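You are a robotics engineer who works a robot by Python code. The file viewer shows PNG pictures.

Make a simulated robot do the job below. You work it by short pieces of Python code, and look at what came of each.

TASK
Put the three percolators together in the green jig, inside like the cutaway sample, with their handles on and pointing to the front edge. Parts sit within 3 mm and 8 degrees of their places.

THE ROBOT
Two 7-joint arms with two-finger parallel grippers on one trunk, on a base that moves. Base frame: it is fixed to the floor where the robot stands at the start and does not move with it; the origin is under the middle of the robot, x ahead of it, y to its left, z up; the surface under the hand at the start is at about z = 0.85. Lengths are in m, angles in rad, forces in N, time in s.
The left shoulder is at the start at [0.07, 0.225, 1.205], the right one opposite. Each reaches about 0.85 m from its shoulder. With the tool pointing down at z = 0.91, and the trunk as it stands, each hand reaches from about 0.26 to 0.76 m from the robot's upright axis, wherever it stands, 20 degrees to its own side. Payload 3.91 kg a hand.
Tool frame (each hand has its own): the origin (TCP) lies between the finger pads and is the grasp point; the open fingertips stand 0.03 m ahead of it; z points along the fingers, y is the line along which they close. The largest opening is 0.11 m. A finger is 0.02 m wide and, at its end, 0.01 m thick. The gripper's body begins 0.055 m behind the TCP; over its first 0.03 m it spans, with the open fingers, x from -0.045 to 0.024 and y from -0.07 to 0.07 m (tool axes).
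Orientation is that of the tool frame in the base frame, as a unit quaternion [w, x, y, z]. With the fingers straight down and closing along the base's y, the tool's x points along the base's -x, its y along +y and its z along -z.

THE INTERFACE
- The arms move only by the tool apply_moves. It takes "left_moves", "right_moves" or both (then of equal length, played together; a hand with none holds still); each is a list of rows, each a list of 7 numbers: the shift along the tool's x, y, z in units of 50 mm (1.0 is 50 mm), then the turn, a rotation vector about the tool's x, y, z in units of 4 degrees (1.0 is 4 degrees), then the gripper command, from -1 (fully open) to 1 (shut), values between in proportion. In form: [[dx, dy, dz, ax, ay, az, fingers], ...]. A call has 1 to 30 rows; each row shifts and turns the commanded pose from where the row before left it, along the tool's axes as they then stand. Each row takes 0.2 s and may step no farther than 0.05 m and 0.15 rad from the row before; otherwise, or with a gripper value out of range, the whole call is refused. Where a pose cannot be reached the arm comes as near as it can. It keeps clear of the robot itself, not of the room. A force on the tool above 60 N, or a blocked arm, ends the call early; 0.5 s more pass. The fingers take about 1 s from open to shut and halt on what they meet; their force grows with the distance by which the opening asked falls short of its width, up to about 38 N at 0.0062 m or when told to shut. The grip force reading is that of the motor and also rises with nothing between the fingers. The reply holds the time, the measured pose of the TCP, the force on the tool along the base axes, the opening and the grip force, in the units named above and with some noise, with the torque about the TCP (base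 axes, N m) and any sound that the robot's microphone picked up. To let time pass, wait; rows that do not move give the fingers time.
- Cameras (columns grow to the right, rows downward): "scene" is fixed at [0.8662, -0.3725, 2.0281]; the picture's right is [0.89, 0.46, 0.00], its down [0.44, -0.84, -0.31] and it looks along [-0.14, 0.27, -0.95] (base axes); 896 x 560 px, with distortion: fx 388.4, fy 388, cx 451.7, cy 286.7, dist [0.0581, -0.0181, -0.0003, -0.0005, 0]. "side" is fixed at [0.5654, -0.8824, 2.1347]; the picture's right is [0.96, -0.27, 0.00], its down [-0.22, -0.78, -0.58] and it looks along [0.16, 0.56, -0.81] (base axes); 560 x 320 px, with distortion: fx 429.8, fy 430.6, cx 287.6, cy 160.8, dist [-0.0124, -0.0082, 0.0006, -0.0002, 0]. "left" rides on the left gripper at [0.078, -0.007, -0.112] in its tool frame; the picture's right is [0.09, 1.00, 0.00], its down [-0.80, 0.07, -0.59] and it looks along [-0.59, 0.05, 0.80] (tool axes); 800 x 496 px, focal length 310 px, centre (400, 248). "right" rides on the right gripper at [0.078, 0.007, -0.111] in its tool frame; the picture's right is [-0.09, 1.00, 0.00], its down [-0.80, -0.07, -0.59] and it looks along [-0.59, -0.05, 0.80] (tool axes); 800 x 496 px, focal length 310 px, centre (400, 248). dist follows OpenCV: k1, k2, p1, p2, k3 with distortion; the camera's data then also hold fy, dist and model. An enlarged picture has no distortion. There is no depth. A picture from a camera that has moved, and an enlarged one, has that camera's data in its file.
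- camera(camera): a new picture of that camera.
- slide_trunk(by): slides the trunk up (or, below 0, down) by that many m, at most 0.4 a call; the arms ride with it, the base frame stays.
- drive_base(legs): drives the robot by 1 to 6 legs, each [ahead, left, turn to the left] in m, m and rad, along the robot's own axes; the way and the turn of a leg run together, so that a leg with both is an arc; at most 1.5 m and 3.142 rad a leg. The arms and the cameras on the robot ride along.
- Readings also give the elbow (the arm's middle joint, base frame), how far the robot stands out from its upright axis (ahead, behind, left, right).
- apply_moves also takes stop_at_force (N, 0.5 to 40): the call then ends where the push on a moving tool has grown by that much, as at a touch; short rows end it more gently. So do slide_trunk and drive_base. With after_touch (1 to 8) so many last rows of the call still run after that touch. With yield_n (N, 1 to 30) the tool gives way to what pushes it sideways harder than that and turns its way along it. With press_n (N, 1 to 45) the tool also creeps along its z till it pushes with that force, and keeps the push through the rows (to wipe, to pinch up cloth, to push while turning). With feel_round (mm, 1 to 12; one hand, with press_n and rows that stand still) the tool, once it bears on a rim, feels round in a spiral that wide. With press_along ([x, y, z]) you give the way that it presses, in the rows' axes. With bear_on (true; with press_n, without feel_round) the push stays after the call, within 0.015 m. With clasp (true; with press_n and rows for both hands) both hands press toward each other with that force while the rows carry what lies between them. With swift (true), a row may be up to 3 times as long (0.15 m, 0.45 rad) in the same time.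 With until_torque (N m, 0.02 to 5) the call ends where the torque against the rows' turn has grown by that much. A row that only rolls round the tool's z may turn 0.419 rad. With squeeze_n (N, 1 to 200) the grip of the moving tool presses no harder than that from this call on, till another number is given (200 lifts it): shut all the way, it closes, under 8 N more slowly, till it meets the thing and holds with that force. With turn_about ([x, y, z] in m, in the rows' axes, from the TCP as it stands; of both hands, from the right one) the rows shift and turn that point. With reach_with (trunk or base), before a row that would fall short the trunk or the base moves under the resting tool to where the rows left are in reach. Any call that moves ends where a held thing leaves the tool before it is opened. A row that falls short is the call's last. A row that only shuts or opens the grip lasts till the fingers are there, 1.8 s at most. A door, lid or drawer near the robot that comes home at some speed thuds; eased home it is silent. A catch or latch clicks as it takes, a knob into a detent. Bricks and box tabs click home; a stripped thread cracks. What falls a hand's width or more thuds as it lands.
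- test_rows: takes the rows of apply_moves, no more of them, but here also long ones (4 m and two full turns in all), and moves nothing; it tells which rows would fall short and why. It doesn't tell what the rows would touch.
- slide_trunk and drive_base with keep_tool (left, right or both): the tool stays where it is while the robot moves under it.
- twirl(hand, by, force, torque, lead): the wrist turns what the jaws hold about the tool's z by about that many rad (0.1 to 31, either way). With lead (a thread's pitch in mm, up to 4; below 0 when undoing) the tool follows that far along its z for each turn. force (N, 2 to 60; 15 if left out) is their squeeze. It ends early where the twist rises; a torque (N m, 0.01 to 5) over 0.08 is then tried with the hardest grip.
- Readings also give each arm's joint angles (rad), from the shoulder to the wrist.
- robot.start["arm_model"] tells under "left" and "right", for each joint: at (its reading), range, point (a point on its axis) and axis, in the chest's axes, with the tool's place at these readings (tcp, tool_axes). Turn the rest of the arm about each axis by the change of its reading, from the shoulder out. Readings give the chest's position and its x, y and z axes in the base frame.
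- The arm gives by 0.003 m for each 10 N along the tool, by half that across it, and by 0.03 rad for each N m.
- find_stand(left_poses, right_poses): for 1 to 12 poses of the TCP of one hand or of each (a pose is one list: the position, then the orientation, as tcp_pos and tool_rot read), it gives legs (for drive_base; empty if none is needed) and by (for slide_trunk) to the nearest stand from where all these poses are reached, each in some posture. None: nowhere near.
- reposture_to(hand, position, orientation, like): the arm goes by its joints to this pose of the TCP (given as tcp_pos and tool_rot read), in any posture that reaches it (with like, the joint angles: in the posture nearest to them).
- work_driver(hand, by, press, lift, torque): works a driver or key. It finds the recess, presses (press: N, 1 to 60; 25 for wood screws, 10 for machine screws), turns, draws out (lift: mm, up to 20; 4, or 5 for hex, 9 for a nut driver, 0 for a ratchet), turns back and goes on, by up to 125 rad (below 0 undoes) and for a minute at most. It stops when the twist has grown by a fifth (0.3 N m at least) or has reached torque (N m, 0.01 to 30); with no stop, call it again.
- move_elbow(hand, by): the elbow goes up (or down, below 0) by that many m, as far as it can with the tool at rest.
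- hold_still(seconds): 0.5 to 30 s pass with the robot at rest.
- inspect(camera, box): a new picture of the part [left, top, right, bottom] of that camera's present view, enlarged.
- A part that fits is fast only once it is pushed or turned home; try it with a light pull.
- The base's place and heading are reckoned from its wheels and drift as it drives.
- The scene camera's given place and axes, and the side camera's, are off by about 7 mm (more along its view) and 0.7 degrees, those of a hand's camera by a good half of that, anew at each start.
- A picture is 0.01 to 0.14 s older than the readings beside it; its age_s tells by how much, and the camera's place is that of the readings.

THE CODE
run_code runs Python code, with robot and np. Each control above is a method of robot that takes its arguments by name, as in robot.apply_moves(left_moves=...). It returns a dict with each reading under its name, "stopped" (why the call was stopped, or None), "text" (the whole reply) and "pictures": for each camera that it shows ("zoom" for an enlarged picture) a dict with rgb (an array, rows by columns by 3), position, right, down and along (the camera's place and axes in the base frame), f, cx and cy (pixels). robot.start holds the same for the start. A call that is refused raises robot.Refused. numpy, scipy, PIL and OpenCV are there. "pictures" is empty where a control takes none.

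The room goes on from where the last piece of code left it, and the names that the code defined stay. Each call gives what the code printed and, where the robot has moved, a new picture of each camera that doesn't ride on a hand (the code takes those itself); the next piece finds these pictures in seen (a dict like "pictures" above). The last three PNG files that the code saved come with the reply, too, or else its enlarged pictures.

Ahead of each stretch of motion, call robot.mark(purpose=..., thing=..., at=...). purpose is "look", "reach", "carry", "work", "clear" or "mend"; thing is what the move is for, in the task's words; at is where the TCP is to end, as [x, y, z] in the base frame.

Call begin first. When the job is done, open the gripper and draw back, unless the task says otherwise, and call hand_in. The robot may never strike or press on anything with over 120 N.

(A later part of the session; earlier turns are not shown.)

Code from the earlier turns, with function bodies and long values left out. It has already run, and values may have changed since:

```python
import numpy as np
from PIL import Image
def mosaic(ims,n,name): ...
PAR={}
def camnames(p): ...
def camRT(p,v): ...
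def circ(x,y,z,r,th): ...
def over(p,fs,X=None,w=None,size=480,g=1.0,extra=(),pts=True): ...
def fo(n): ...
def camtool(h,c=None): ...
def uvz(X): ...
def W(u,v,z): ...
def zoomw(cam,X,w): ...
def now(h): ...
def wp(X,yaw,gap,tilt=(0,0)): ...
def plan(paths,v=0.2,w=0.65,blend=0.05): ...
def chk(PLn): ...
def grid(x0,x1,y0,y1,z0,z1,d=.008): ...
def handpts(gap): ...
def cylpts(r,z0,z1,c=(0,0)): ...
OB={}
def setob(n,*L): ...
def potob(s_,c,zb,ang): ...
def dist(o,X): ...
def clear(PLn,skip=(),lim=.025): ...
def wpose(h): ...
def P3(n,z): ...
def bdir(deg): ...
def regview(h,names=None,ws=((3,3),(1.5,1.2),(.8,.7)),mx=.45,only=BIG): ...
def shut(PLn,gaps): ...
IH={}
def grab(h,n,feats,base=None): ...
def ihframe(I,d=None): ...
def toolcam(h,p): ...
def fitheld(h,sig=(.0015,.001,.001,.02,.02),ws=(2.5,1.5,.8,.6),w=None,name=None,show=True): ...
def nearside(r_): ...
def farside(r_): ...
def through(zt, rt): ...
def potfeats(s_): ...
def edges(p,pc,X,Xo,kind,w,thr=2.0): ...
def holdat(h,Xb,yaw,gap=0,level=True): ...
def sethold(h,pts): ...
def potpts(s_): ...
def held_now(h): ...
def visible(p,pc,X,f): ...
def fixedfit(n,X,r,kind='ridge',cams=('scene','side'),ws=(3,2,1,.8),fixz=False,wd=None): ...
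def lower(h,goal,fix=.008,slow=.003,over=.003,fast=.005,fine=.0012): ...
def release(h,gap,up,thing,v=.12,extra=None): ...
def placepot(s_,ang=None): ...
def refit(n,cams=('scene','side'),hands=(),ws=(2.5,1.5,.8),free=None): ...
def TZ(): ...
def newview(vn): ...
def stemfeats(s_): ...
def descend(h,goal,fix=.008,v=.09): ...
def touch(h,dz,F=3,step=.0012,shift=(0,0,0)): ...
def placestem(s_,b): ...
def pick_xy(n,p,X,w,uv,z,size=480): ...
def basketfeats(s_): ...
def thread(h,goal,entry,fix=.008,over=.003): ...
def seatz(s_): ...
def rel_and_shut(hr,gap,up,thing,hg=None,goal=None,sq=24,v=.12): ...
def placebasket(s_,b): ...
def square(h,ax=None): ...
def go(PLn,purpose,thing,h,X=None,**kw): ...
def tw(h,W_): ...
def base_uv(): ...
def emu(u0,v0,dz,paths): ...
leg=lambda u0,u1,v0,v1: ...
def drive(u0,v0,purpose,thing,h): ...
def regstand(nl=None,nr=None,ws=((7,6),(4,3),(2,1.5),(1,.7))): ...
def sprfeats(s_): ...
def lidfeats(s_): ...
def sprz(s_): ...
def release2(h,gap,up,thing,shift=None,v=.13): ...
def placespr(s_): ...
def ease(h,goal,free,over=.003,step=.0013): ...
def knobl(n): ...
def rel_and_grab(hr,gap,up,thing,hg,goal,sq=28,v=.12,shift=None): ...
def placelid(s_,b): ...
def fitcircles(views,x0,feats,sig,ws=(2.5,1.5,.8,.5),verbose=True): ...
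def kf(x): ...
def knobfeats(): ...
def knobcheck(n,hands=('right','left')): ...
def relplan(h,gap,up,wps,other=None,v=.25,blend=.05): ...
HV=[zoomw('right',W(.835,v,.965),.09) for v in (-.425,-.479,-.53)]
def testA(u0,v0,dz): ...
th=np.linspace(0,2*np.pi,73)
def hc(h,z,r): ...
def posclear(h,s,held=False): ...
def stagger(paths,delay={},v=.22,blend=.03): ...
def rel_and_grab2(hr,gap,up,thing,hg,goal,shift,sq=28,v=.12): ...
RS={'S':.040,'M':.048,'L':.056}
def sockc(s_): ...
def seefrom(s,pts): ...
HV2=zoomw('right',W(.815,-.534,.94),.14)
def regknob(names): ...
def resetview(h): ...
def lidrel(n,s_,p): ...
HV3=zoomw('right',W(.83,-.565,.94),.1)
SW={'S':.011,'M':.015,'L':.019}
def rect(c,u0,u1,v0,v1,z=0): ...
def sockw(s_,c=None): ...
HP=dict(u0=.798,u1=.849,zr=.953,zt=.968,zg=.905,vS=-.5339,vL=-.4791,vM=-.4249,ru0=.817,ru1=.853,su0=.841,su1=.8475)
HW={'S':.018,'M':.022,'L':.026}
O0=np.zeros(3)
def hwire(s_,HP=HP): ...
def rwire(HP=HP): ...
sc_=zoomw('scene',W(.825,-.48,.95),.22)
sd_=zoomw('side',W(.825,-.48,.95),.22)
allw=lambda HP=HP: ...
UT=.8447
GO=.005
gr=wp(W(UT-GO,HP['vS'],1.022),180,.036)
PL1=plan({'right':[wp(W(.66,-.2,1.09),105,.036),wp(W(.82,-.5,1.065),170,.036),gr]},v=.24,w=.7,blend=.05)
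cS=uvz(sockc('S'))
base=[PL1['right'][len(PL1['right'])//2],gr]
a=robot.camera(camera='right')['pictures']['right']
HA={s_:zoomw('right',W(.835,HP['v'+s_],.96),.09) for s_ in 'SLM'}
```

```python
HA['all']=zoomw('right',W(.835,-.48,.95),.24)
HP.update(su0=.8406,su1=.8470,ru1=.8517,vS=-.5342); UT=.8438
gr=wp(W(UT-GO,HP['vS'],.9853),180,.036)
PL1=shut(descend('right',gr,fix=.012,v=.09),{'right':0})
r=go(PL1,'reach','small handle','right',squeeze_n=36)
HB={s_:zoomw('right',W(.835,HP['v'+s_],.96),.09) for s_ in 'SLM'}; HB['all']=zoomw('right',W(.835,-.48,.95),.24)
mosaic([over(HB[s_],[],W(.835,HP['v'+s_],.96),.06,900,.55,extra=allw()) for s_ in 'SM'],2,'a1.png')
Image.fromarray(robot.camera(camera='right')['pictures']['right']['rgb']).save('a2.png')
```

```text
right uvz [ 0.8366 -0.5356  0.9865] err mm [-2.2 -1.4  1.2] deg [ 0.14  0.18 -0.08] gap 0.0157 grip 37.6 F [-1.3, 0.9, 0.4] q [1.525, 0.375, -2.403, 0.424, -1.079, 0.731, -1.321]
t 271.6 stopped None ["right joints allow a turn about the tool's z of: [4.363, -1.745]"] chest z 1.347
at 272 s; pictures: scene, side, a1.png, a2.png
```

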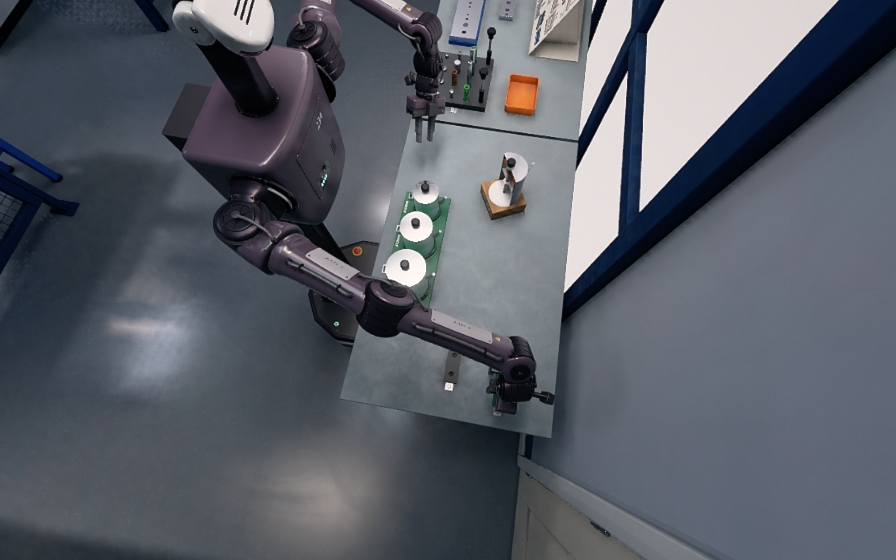

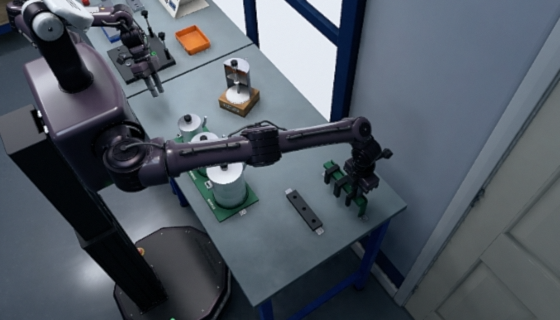

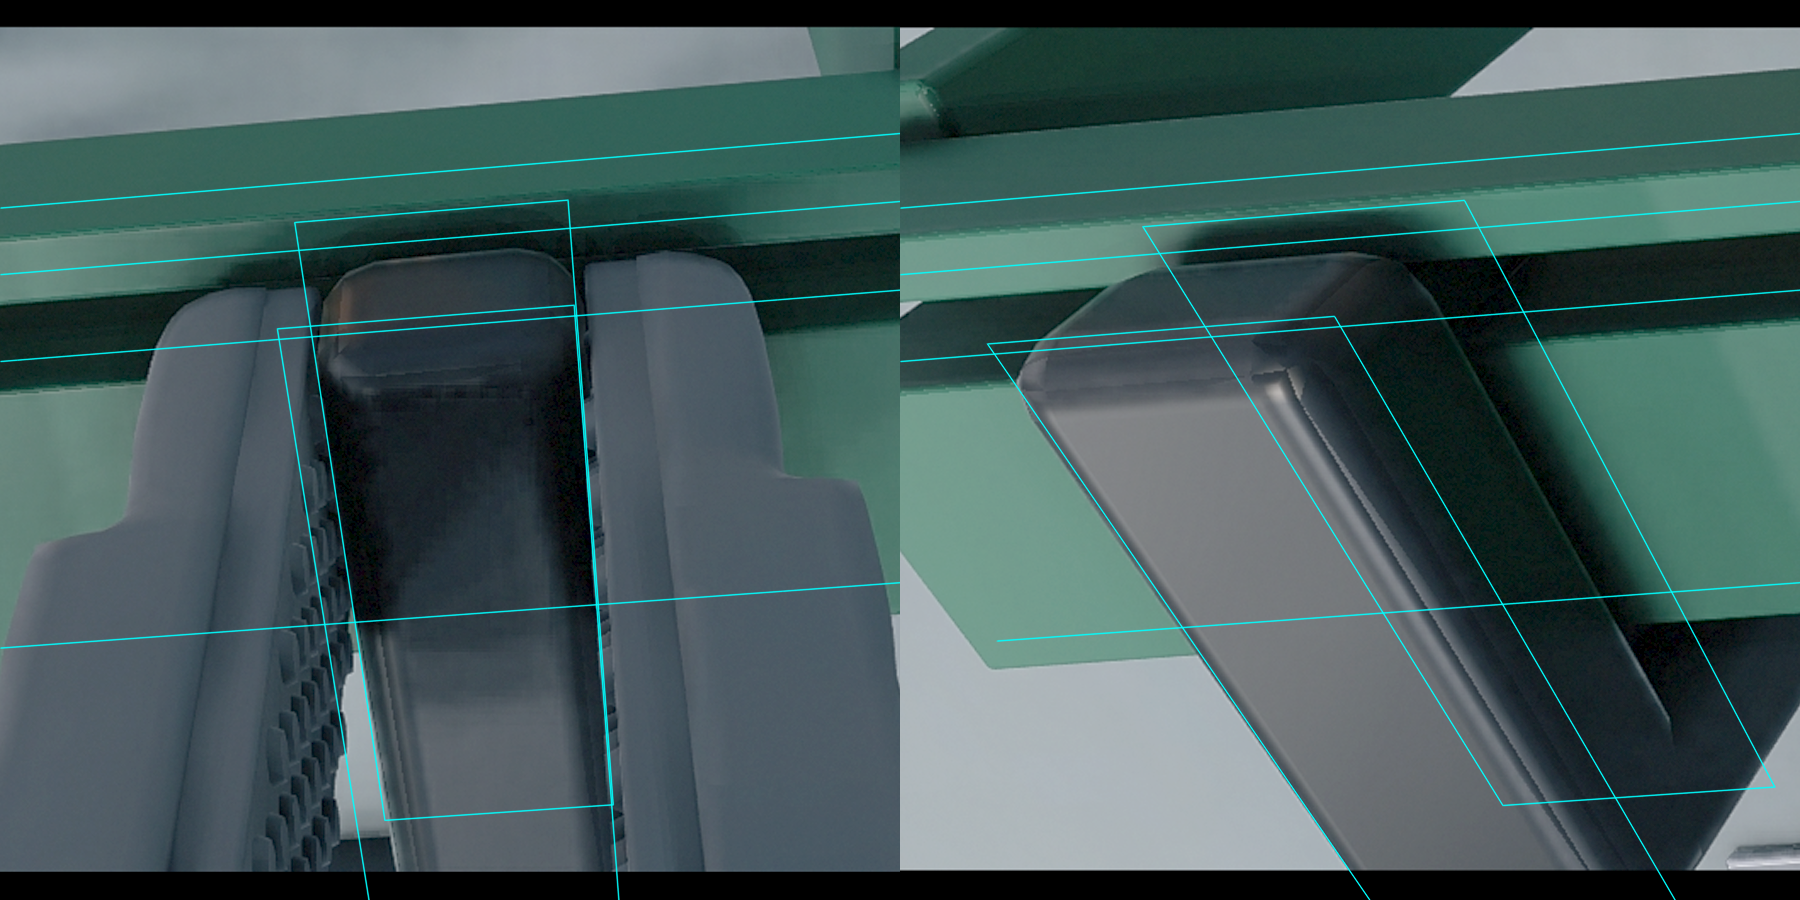

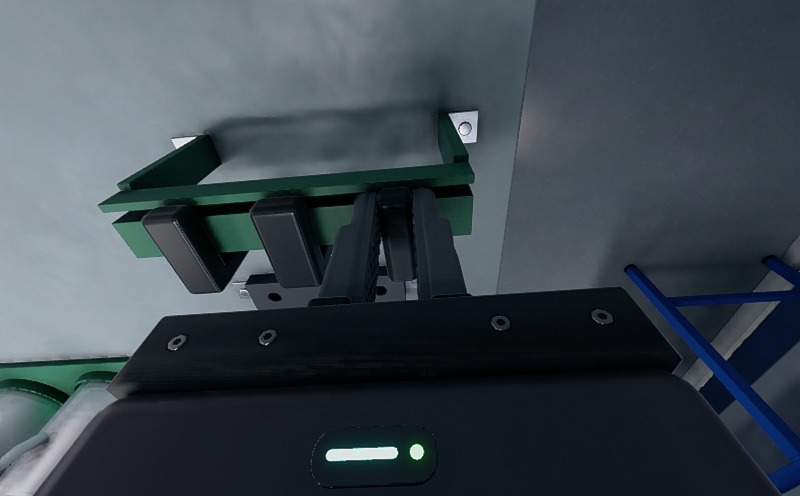

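```python
def boxpts(u0,u1,v0,v1,z0,z1,st=.005):
    g=lambda a,b:np.linspace(a,b,max(2,int(abs(b-a)/st)+2)); return np.array([[u,v,z] for u in g(u0,u1) for v in g(v0,v1) for z in g(z0,z1)])
def grabhandle(s_,x,z):
    P,R=wpose('right'); IH['right']=dict(n='h'+s_,o=np.array([x,0,z]),A=np.diag([1.,-1,-1]),feats=[],d=np.zeros(5)); OB.pop('h'+s_,None); w=HW[s_]/2
    sethold('right',np.vstack([boxpts(-.047,.005,-w,w,0,.015),boxpts(-.049,-.031,-w,w,-.052,0),boxpts(-.003,.003,-SW[s_]/2,SW[s_]/2,-.02,0)]))
grabhandle('S',.0055,.033)
print(uvz(held_now('right')[0]),held_now('right')[1].round(3))
r0=now('right'); cS=sockc('S'); gr=holdat('right',cS+W(-.004,0,.028),180,level=False); print(uvz(gr[:3]))
PL1=plan({'right':[r0+np.r_[0,0,.05,0,0,0,0],wp(W(.745,-.47,1.065),180,0),wp(W(.62,-.07,1.105),180,0),wp(W(.455,-.005,1.10),180,0),wp(W(.453,.0188,1.03),180,0),gr]},v=.22,blend=.03); clear(PL1,lim=.03); chk(PL1)
print([tuple(float(t) for t in uvz(s[:3]).round(3)) for s in PL1['right']])
```

```text
[ 0.8421 -0.5355  0.9535] [[ 0.951 -0.308 -0.001]
 [ 0.308  0.951 -0.003]
 [ 0.002  0.003  1.   ]]
[0.4582 0.0188 0.9973]
right near: {'hand-rack': '2mm@0', 'hand-hL': '28mm@0', 'held-rack': '-14mm@0', 'held-hL': '19mm@3', 'held-PL': '20mm@10', 'held-PM': '22mm@13', 'held-DM': '25mm@15', 'held-PS': '10mm@22', 'held-DS': '10mm@22', 'hand-PS': '11mm@22', 'hand-DS': '10mm@22'}
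hand-hand 0.103
{'right': 22} every row is in reach
[(0.837, -0.536, 0.997), (0.833, -0.533, 1.029), (0.801, -0.51, 1.047), (0.767, -0.486, 1.058), (0.741, -0.453, 1.066), (0.727, -0.412, 1.071), (0.714, -0.371, 1.075), (0.701, -0.329, 1.079), (0.688, -0.288, 1.083), (0.675, -0.247, 1.087), (0.662, -0.205, 1.091), (0.649, -0.164, 1.096), (0.636, -0.123, 1.1), (0.621, -0.082, 1.104), (0.587, -0.057, 1.104), (0.546, -0.041, 1.103), (0.506, -0.025, 1.102), (0.467, -0.008, 1.097), (0.454, 0.008, 1.061), (0.454, 0.018, 1.026), (0.457, 0.019, 1.004), (0.458, 0.019, 0.997)]
at 272 s; pictures: scene, side
```

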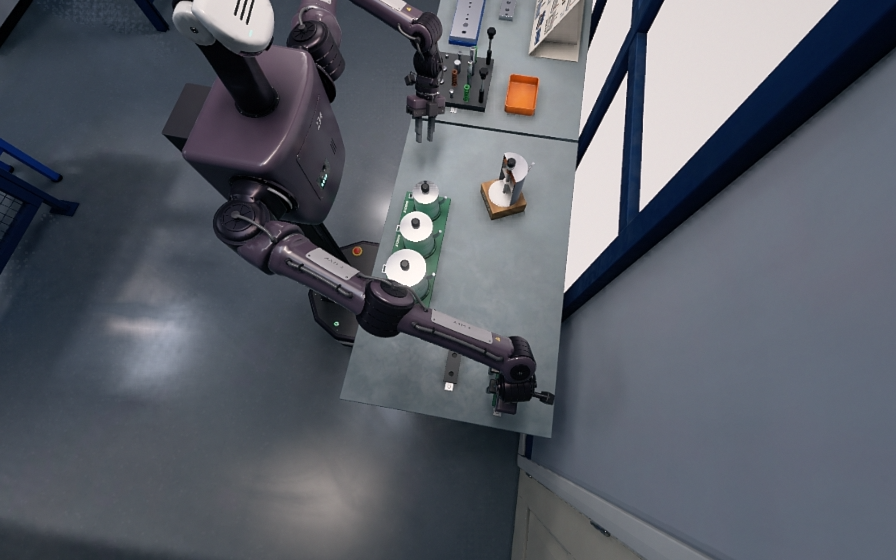

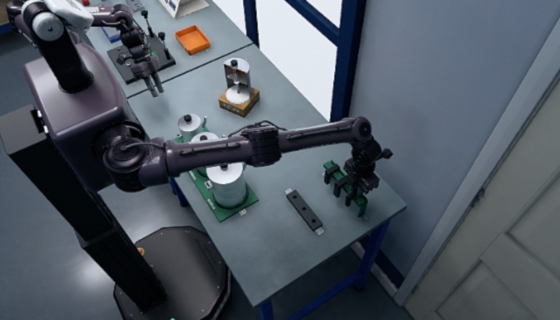

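```python
r0=now('right'); S_=np.tile(r0,(7,1)); S_[:,2]+=np.arange(1,8)*.005
r=go({'right':S_},'carry','small handle','right',stop_at_force=15)
b,A=held_now('right'); HC=zoomw('right',b+W(0,0,-.005),.07); HCs=zoomw('side',b,.1)
def hrect(u0,u1,v0,v1,z):
    b,A=held_now('right'); return b+np.array([[u,v,z] for u,v in((u0,v0),(u1,v0),(u1,v1),(u0,v1),(u0,v0))])@A.T
mosaic([over(HC,[],b+W(0,0,-.003),.045,800,.5,extra=[hrect(-.003,.003,-.005,.005,-.015)]),over(HCs,[],b+W(-.02,0,-.015),.1,800,.5)],2,'a1.png')
```

```text
right uvz [ 0.8371 -0.5354  1.0212] err mm [ 0.5  0.2 -0.3] deg [ 0.21 -0.02 -0.05] gap 0.0157 grip 37.9 F [-0.1, -0.1, -0.4] q [1.621, 0.422, -2.363, 0.522, -1.157, 0.681, -1.353]
t 273.4 stopped None ["right joints allow a turn about the tool's z of: [4.538, -1.745]"] chest z 1.347
at 273 s; pictures: scene, side, a1.png
```

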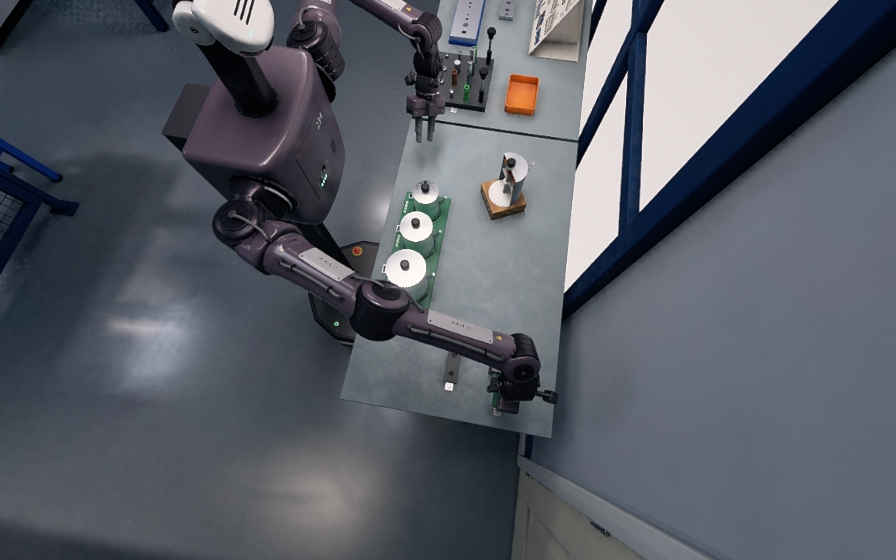

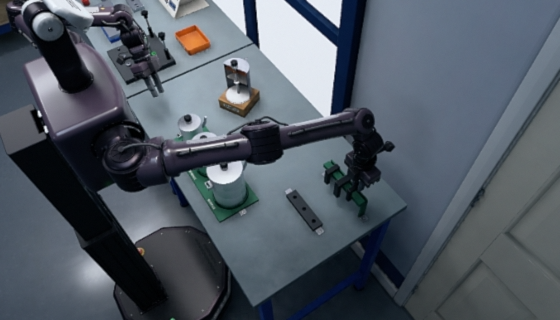

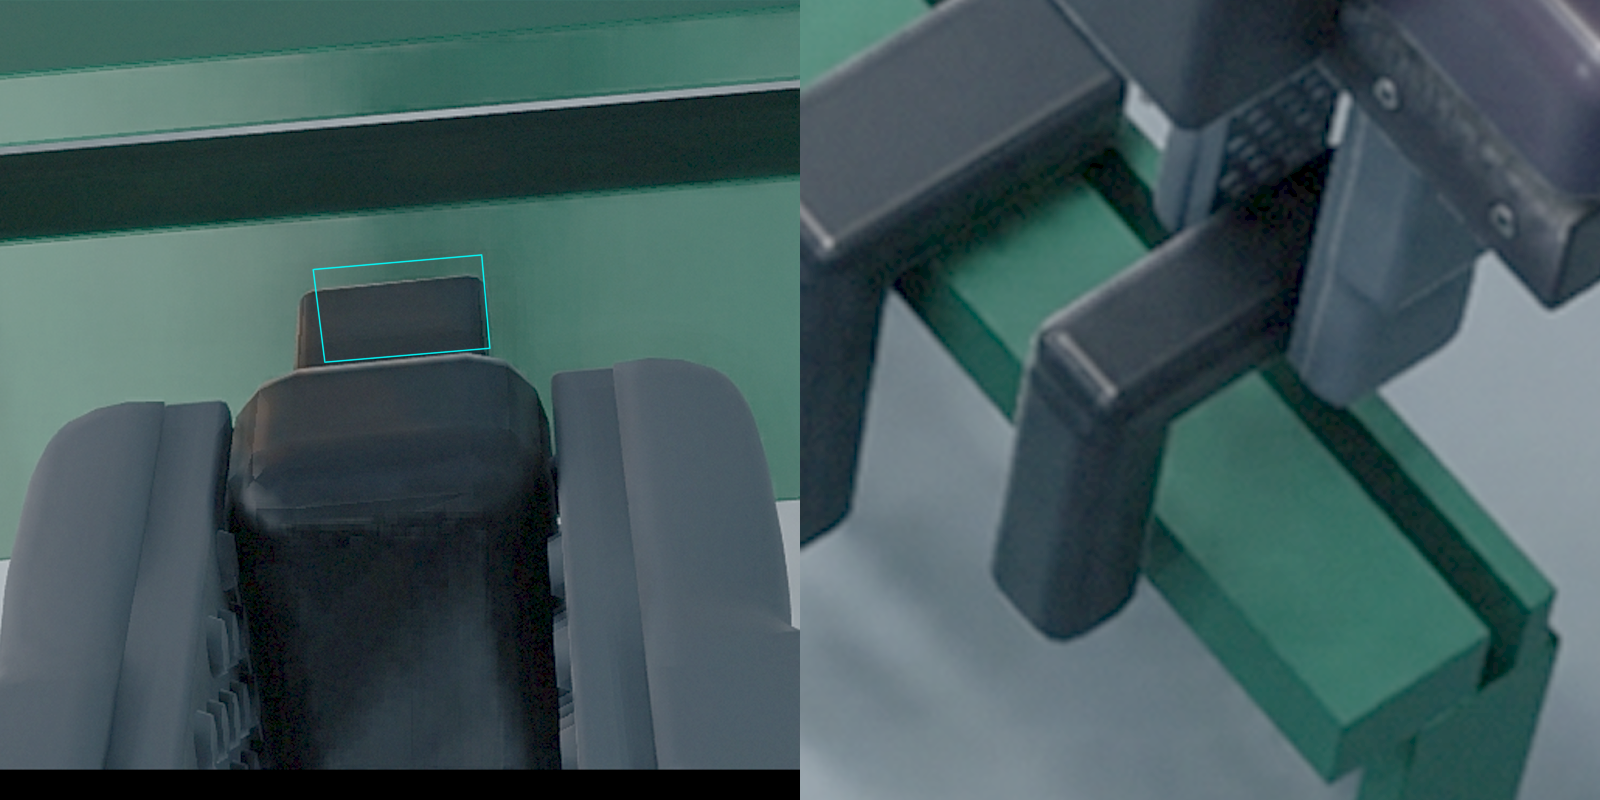

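```python
IH['right']['o']=np.array([.0052,-.0004,.033]); w=HW['S']/2
sethold('right',np.vstack([boxpts(-.047,.005,-w,w,0,.015),boxpts(-.049,-.031,-w,w,-.052,0),boxpts(-.003,.003,-SW['S']/2,SW['S']/2,-.015,0)]))
r0=now('right'); gr=holdat('right',cS+W(-.0025,0,.024),180,level=False); print(uvz(gr[:3]))
PL1=plan({'right':[wp(W(.76,-.48,1.07),180,0),wp(W(.635,-.07,1.105),180,0),wp(W(.455,-.005,1.10),180,0),wp(W(.455,.0188,1.03),180,0),gr]},v=.22,blend=.035); clear(PL1,lim=.03)
r=go(PL1,'carry','small handle','right')
a=robot.camera(camera='right')['pictures']['right']; b_=robot.camera(camera='left')['pictures']['left']
Image.fromarray(np.hstack([b_['rgb'],a['rgb']])).save('a2.png')
D=regview('left',['ringS','ringM','ringL']); D2=regview('right',['ringS','ringM','DS','DM'])
b,A=held_now('right'); print('tongue off',(uvz(b-cS)*1e3).round(1),A[:,2].round(4),np.degrees(now('right')[3]))
```

```text
[0.46   0.0184 0.9933]
right near: {'held-rack': '3mm@0', 'held-hL': '19mm@2', 'held-PM': '24mm@13', 'held-DM': '25mm@15', 'held-PS': '9mm@22', 'held-DS': '8mm@22', 'hand-DS': '8mm@22', 'hand-PS': '9mm@22'}
hand-hand 0.102
right uvz [0.4625 0.0194 0.9951] err mm [2.5 1.  1.8] deg [-0.13  0.03  0.32] gap 0.0157 grip 38.1 F [0.2, 0.3, 0.3] q [1.691, -0.344, -1.936, 1.681, -1.15, 0.07, 0.445]
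t 278.9 stopped None ["right joints allow a turn about the tool's z of: [2.618, -0.349]"] chest z 1.3477
left view [ 0.52  0.48 -0.6   0.03 -0.74 -0.1 ] {'ringS': [(44, 0.07), (46, 0.11)], 'ringM': [(11, 0.33)], 'ringL': []}
right view [ 0.34 -2.46 -0.64 -1.15  1.74  4.42] {'ringS': [], 'ringM': [(20, 0.64), (24, 0.35)], 'DS': [(50, 0.55)], 'DM': [(35, 2.0)]}
tongue off [ 2.   0.1 24.9] [0.0058 0.0037 1.    ] 179.7241991315616
at 279 s; pictures: scene, side, a2.png
```

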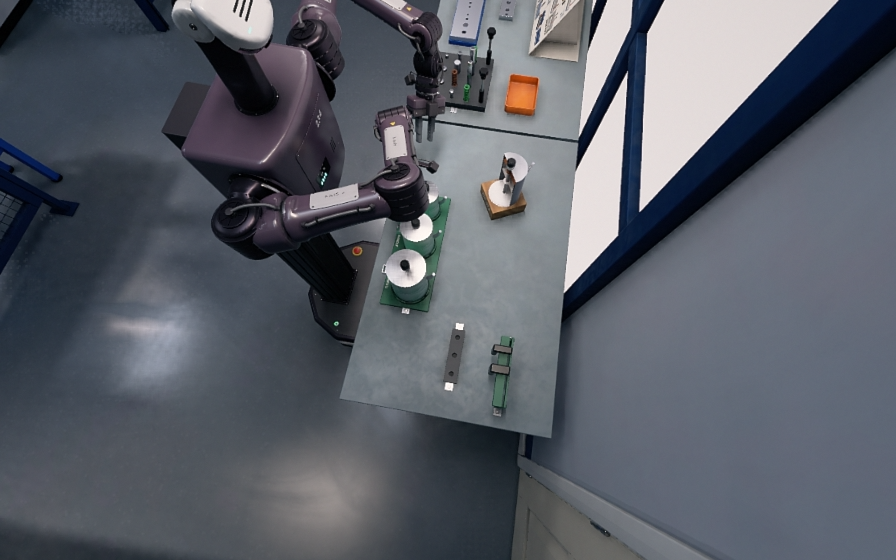

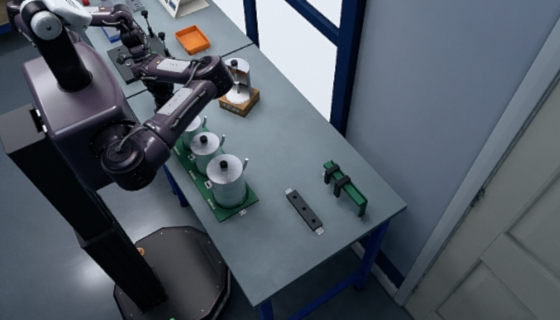

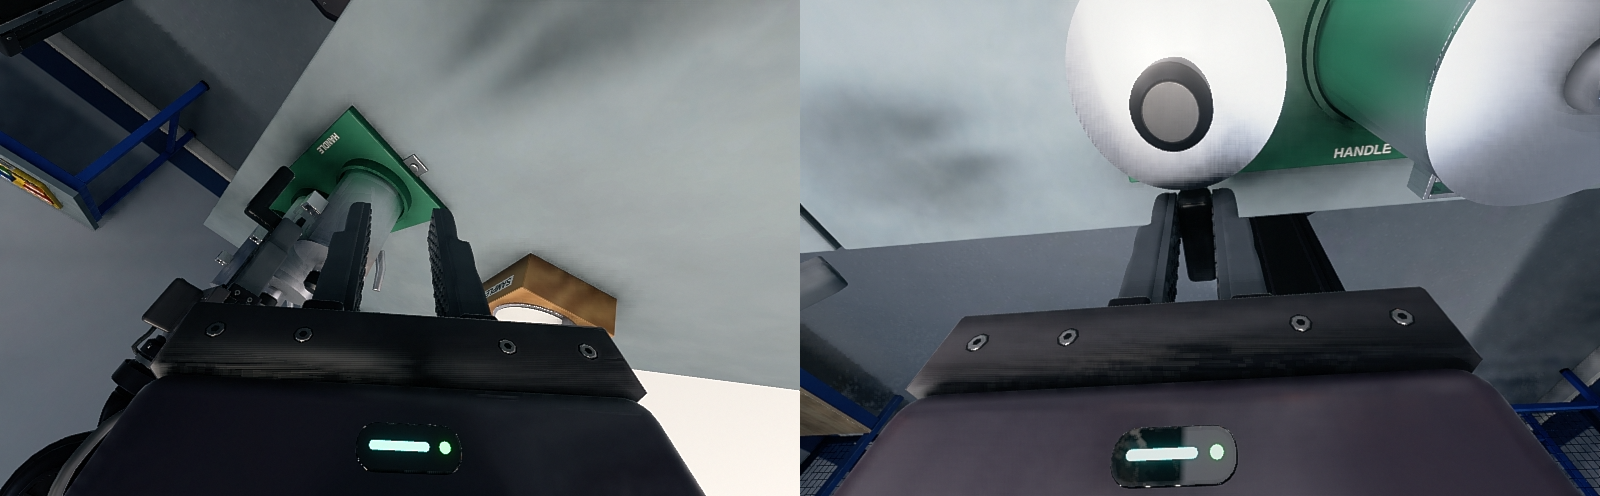

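```python
def tonguew(s_,L=.0145):
    w=SW[s_]/2-.0002; b,A=held_now('right')
    out=[hrect(-.003,.003,-w,w,-L)]
    for u,v in((-.003,w),(.003,w),(-.003,-w)): out.append(b+np.array([[u,v,-L],[u,v,0]])@A.T)
    return out
pl=zoomw('left',cS+W(0,0,.008),.05)
mosaic([over(pl,[],cS+W(0,0,.008),.04,900,.6,extra=sockw('S')+tonguew('S')),over(pl,[],cS+W(0,0,.008),.04,900,.6)],2,'a1.png')
pz=zoomw('right',P3('DS',.975)+W(-.012,0,0),.15)
mosaic([over(pz,fo('DS')[:1],P3('DS',.975)+W(-.012,0,0),.11,900,.8,extra=tonguew('S')+[circ(*P3('DS',PAR['DS.boss.z']+.0178),.00845,th)]),over(zoomw('right',sockc('M'),.08),fo('DM')[:1],sockc('M'),.05,900,.7,extra=sockw('M'))],2,'a2.png')
```

```text
at 279 s; pictures: a1.png, a2.png
```

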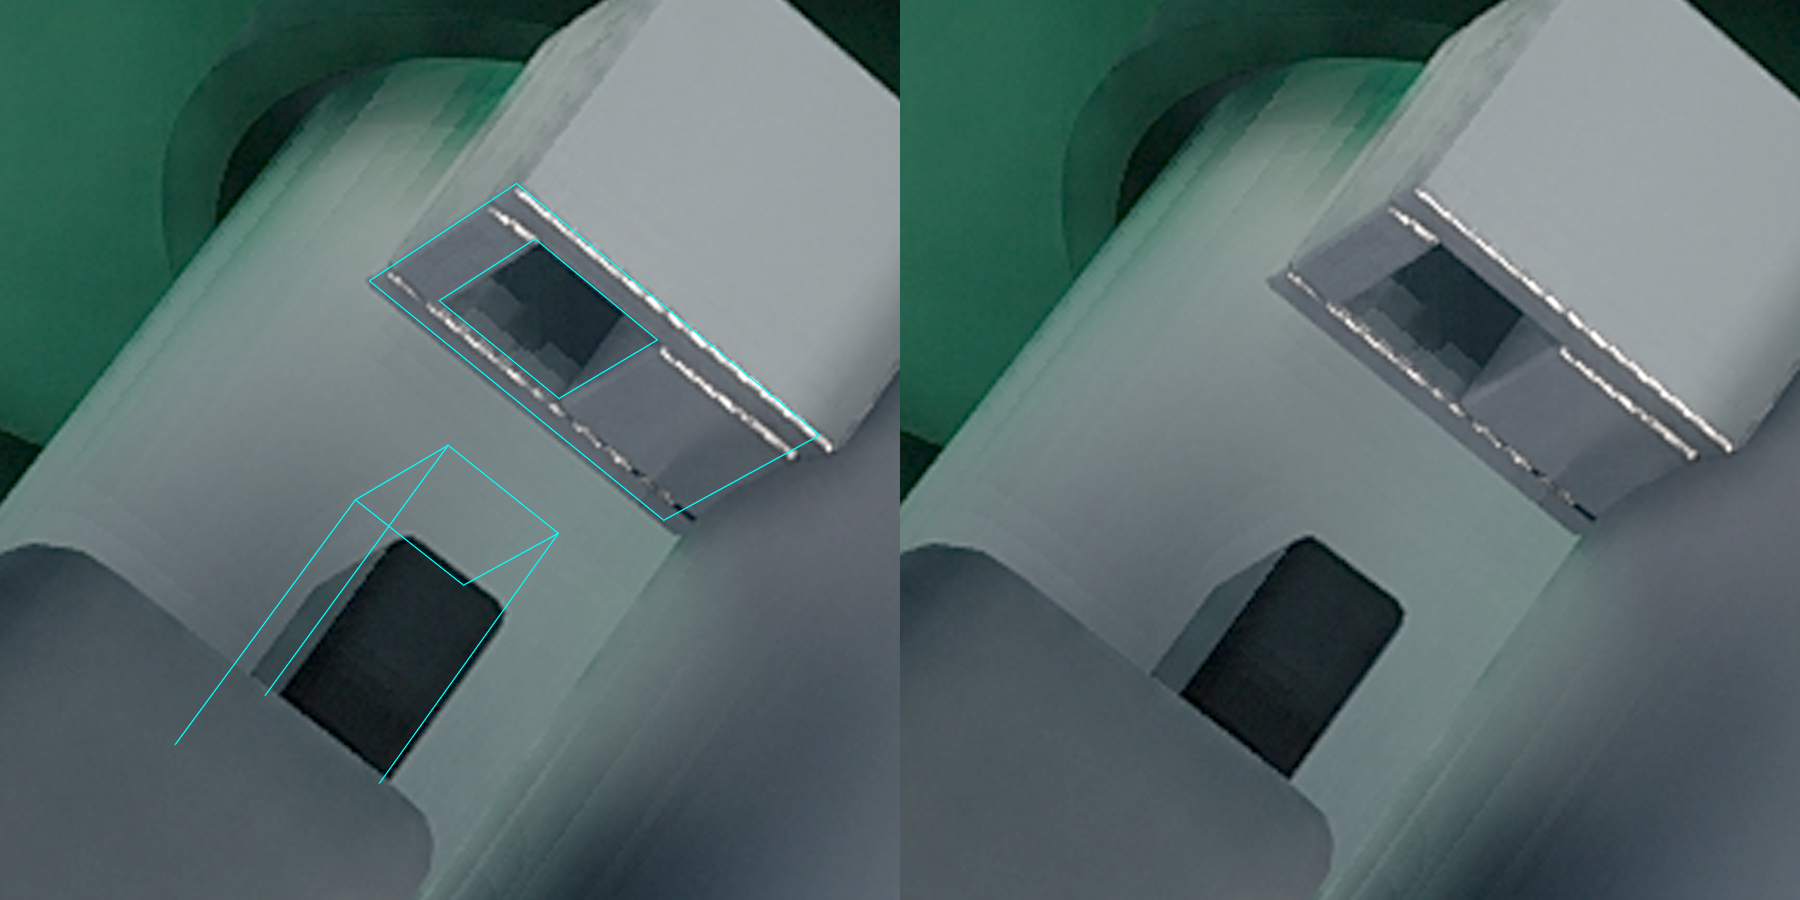

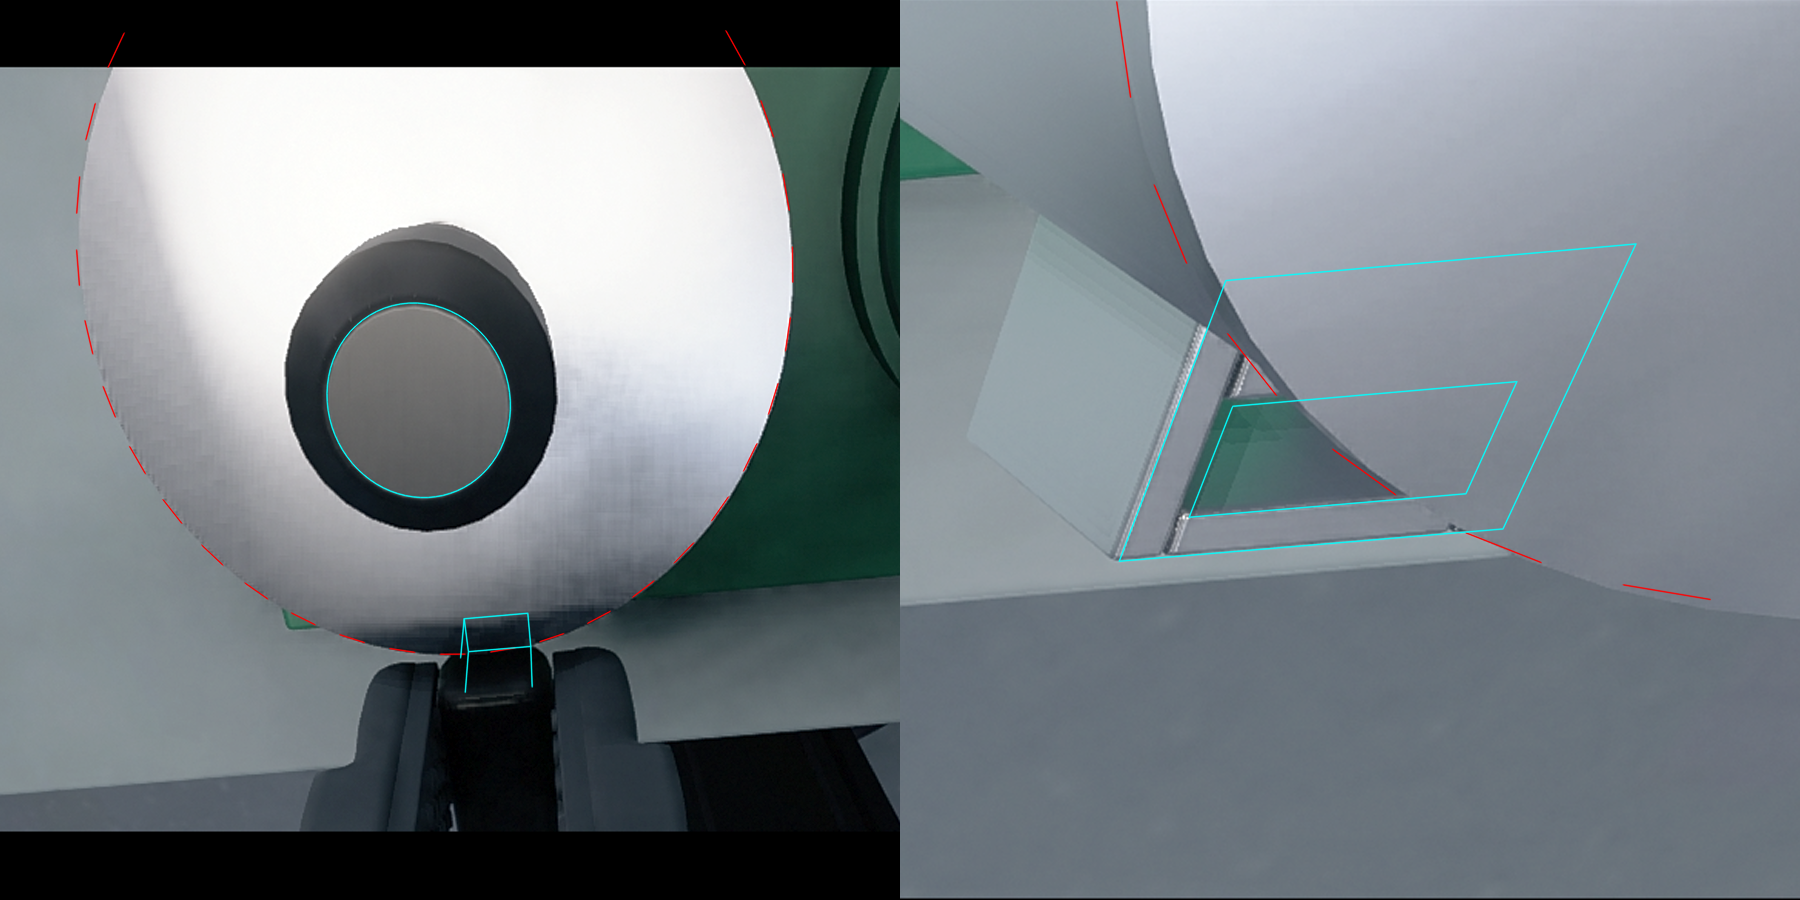

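```python
def wpose_of(p,h='right'):
    R,pos=camRT(p,np.array([PAR[n] for n in camnames(p)])); Rc,tc=camtool(h); Rt=R@Rc.T; return pos-Rt@tc,Rt
def tong(P,R,t,w,hh=.009,th_=.003):
    T=lambda x,y,z:P+R@(np.array(t)+[x,y,z])
    out=[np.array([T(x,y,0) for x,y in((-th_,-w),(th_,-w),(th_,w),(-th_,w),(-th_,-w))])]
    for x,y in((-th_,-w),(th_,-w),(th_,w),(-th_,w)): out.append(np.array([T(x,y,0),T(x,y,-hh)]))
    return out
def shade(p,X,w,size=900,g=.6,extra=()): return over(p,[],X,w,size,g,extra=extra)
tip=np.array([.0059,-.00015,.043]); P,R=wpose('right'); Pc,Rc_=wpose_of(HC)
mosaic([shade(HC,Pc+Rc_@tip,.025,900,.5,tong(Pc,Rc_,tip,.0052)),shade(pl,cS+W(0,0,.01),.035,900,.6,sockw('S')+tong(P,R,tip,.0052))],2,'a1.png')
print((uvz(P+R@tip-cS)*1e3).round(2))
```

```text
[ 2.58 -0.12 14.88]
at 279 s; pictures: a1.png
```

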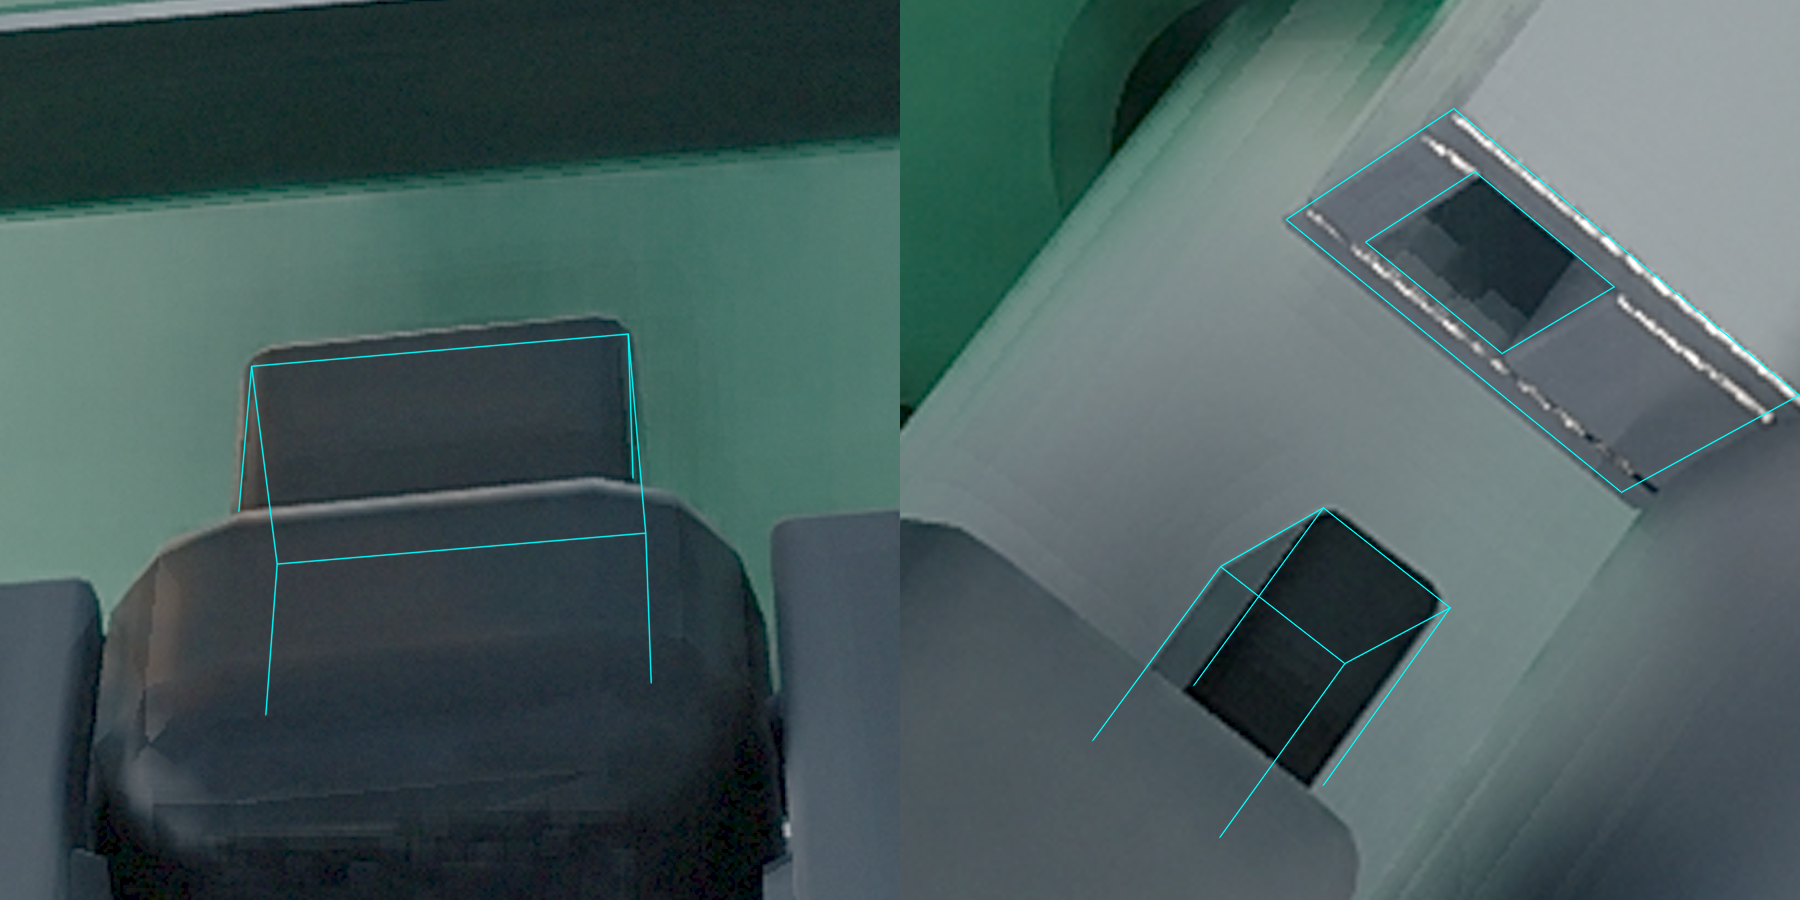

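```python
I=IH['right']; I['o']=np.array([.0054,-.00015,.043]); sethold('right',np.vstack([boxpts(-.047,.005,-w,w,.01,.025),boxpts(-.049,-.031,-w,w,-.042,.01),boxpts(-.003,.003,-.0053,.0053,0,.01)]))
def glide(h,goal,n=5):
    s0=now(h); t=np.array([.15,.45,.75,.93,1.]) if n==5 else np.linspace(0,1,n+1)[1:]; S_=s0+(goal-s0)*np.minimum(1,t*1.3)[:,None]; S_[:,2]=s0[2]+(goal-s0)[2]*t; S_[:,6]=goal[6]; return {h:S_}
gr=holdat('right',cS+W(0,0,.003),180)
r=go(glide('right',gr),'carry','small handle','right')
def hcheck(s_,names,name='a1.png'):
    global pl
    c=sockc(s_); regview('left',['ringS','ringM','ringL']); regview('right',names)
    P,R=wpose('right'); t=IH['right']['o']; print('tip off',(uvz(P+R@t-c)*1e3).round(2),'axis',uvz(-R[:,2]).round(4),'yaw',np.degrees(now('right')[3]).round(2))
    pl=zoomw('left',c+W(0,0,.004),.05); n='D'+s_; Xc=P3(n,PAR[n+'.disc.z'])+W(-.012,0,0); pz=zoomw('right',Xc,RS[s_]*3.7)
    mosaic([shade(pl,c+W(0,0,.004),.03,900,.6,sockw(s_)+tong(P,R,t,SW[s_]/2-.0002)),over(pz,fo(n)[:1],Xc,RS[s_]*2.7,900,.8,extra=[circ(*P3(n,PAR[n+'.boss.z']+.0178),.00845,th)])],2,name)
hcheck('S',['ringM','DS','DM'])
```

```text
right uvz [0.4606 0.0187 0.9832] err mm [-1.7  0.   0.9] deg [-0.11  0.14 -0.22] gap 0.0157 grip 38.2 F [-0.2, -0.6, -0.7] q [1.67, -0.356, -1.963, 1.672, -1.134, 0.042, 0.449]
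t 280.3 stopped None ["right joints allow a turn about the tool's z of: [2.618, -0.175]"] chest z 1.3477
left view [ 0.6   0.69 -0.26  0.77 -0.98  1.02] {'ringS': [(44, 0.07), (46, 0.08)], 'ringM': [], 'ringL': [(10, 0.24)]}
right view [ 0.33 -2.04  0.64 -0.64  2.83  3.93] {'ringM': [(21, 0.7), (23, 0.38)], 'DS': [(41, 0.74)], 'DM': [(32, 1.38)]}
tip off [-0.41 -0.97  2.29] axis [-0.0033  0.0034  1.    ] yaw 179.81
at 280 s; pictures: scene, side, a1.png
```

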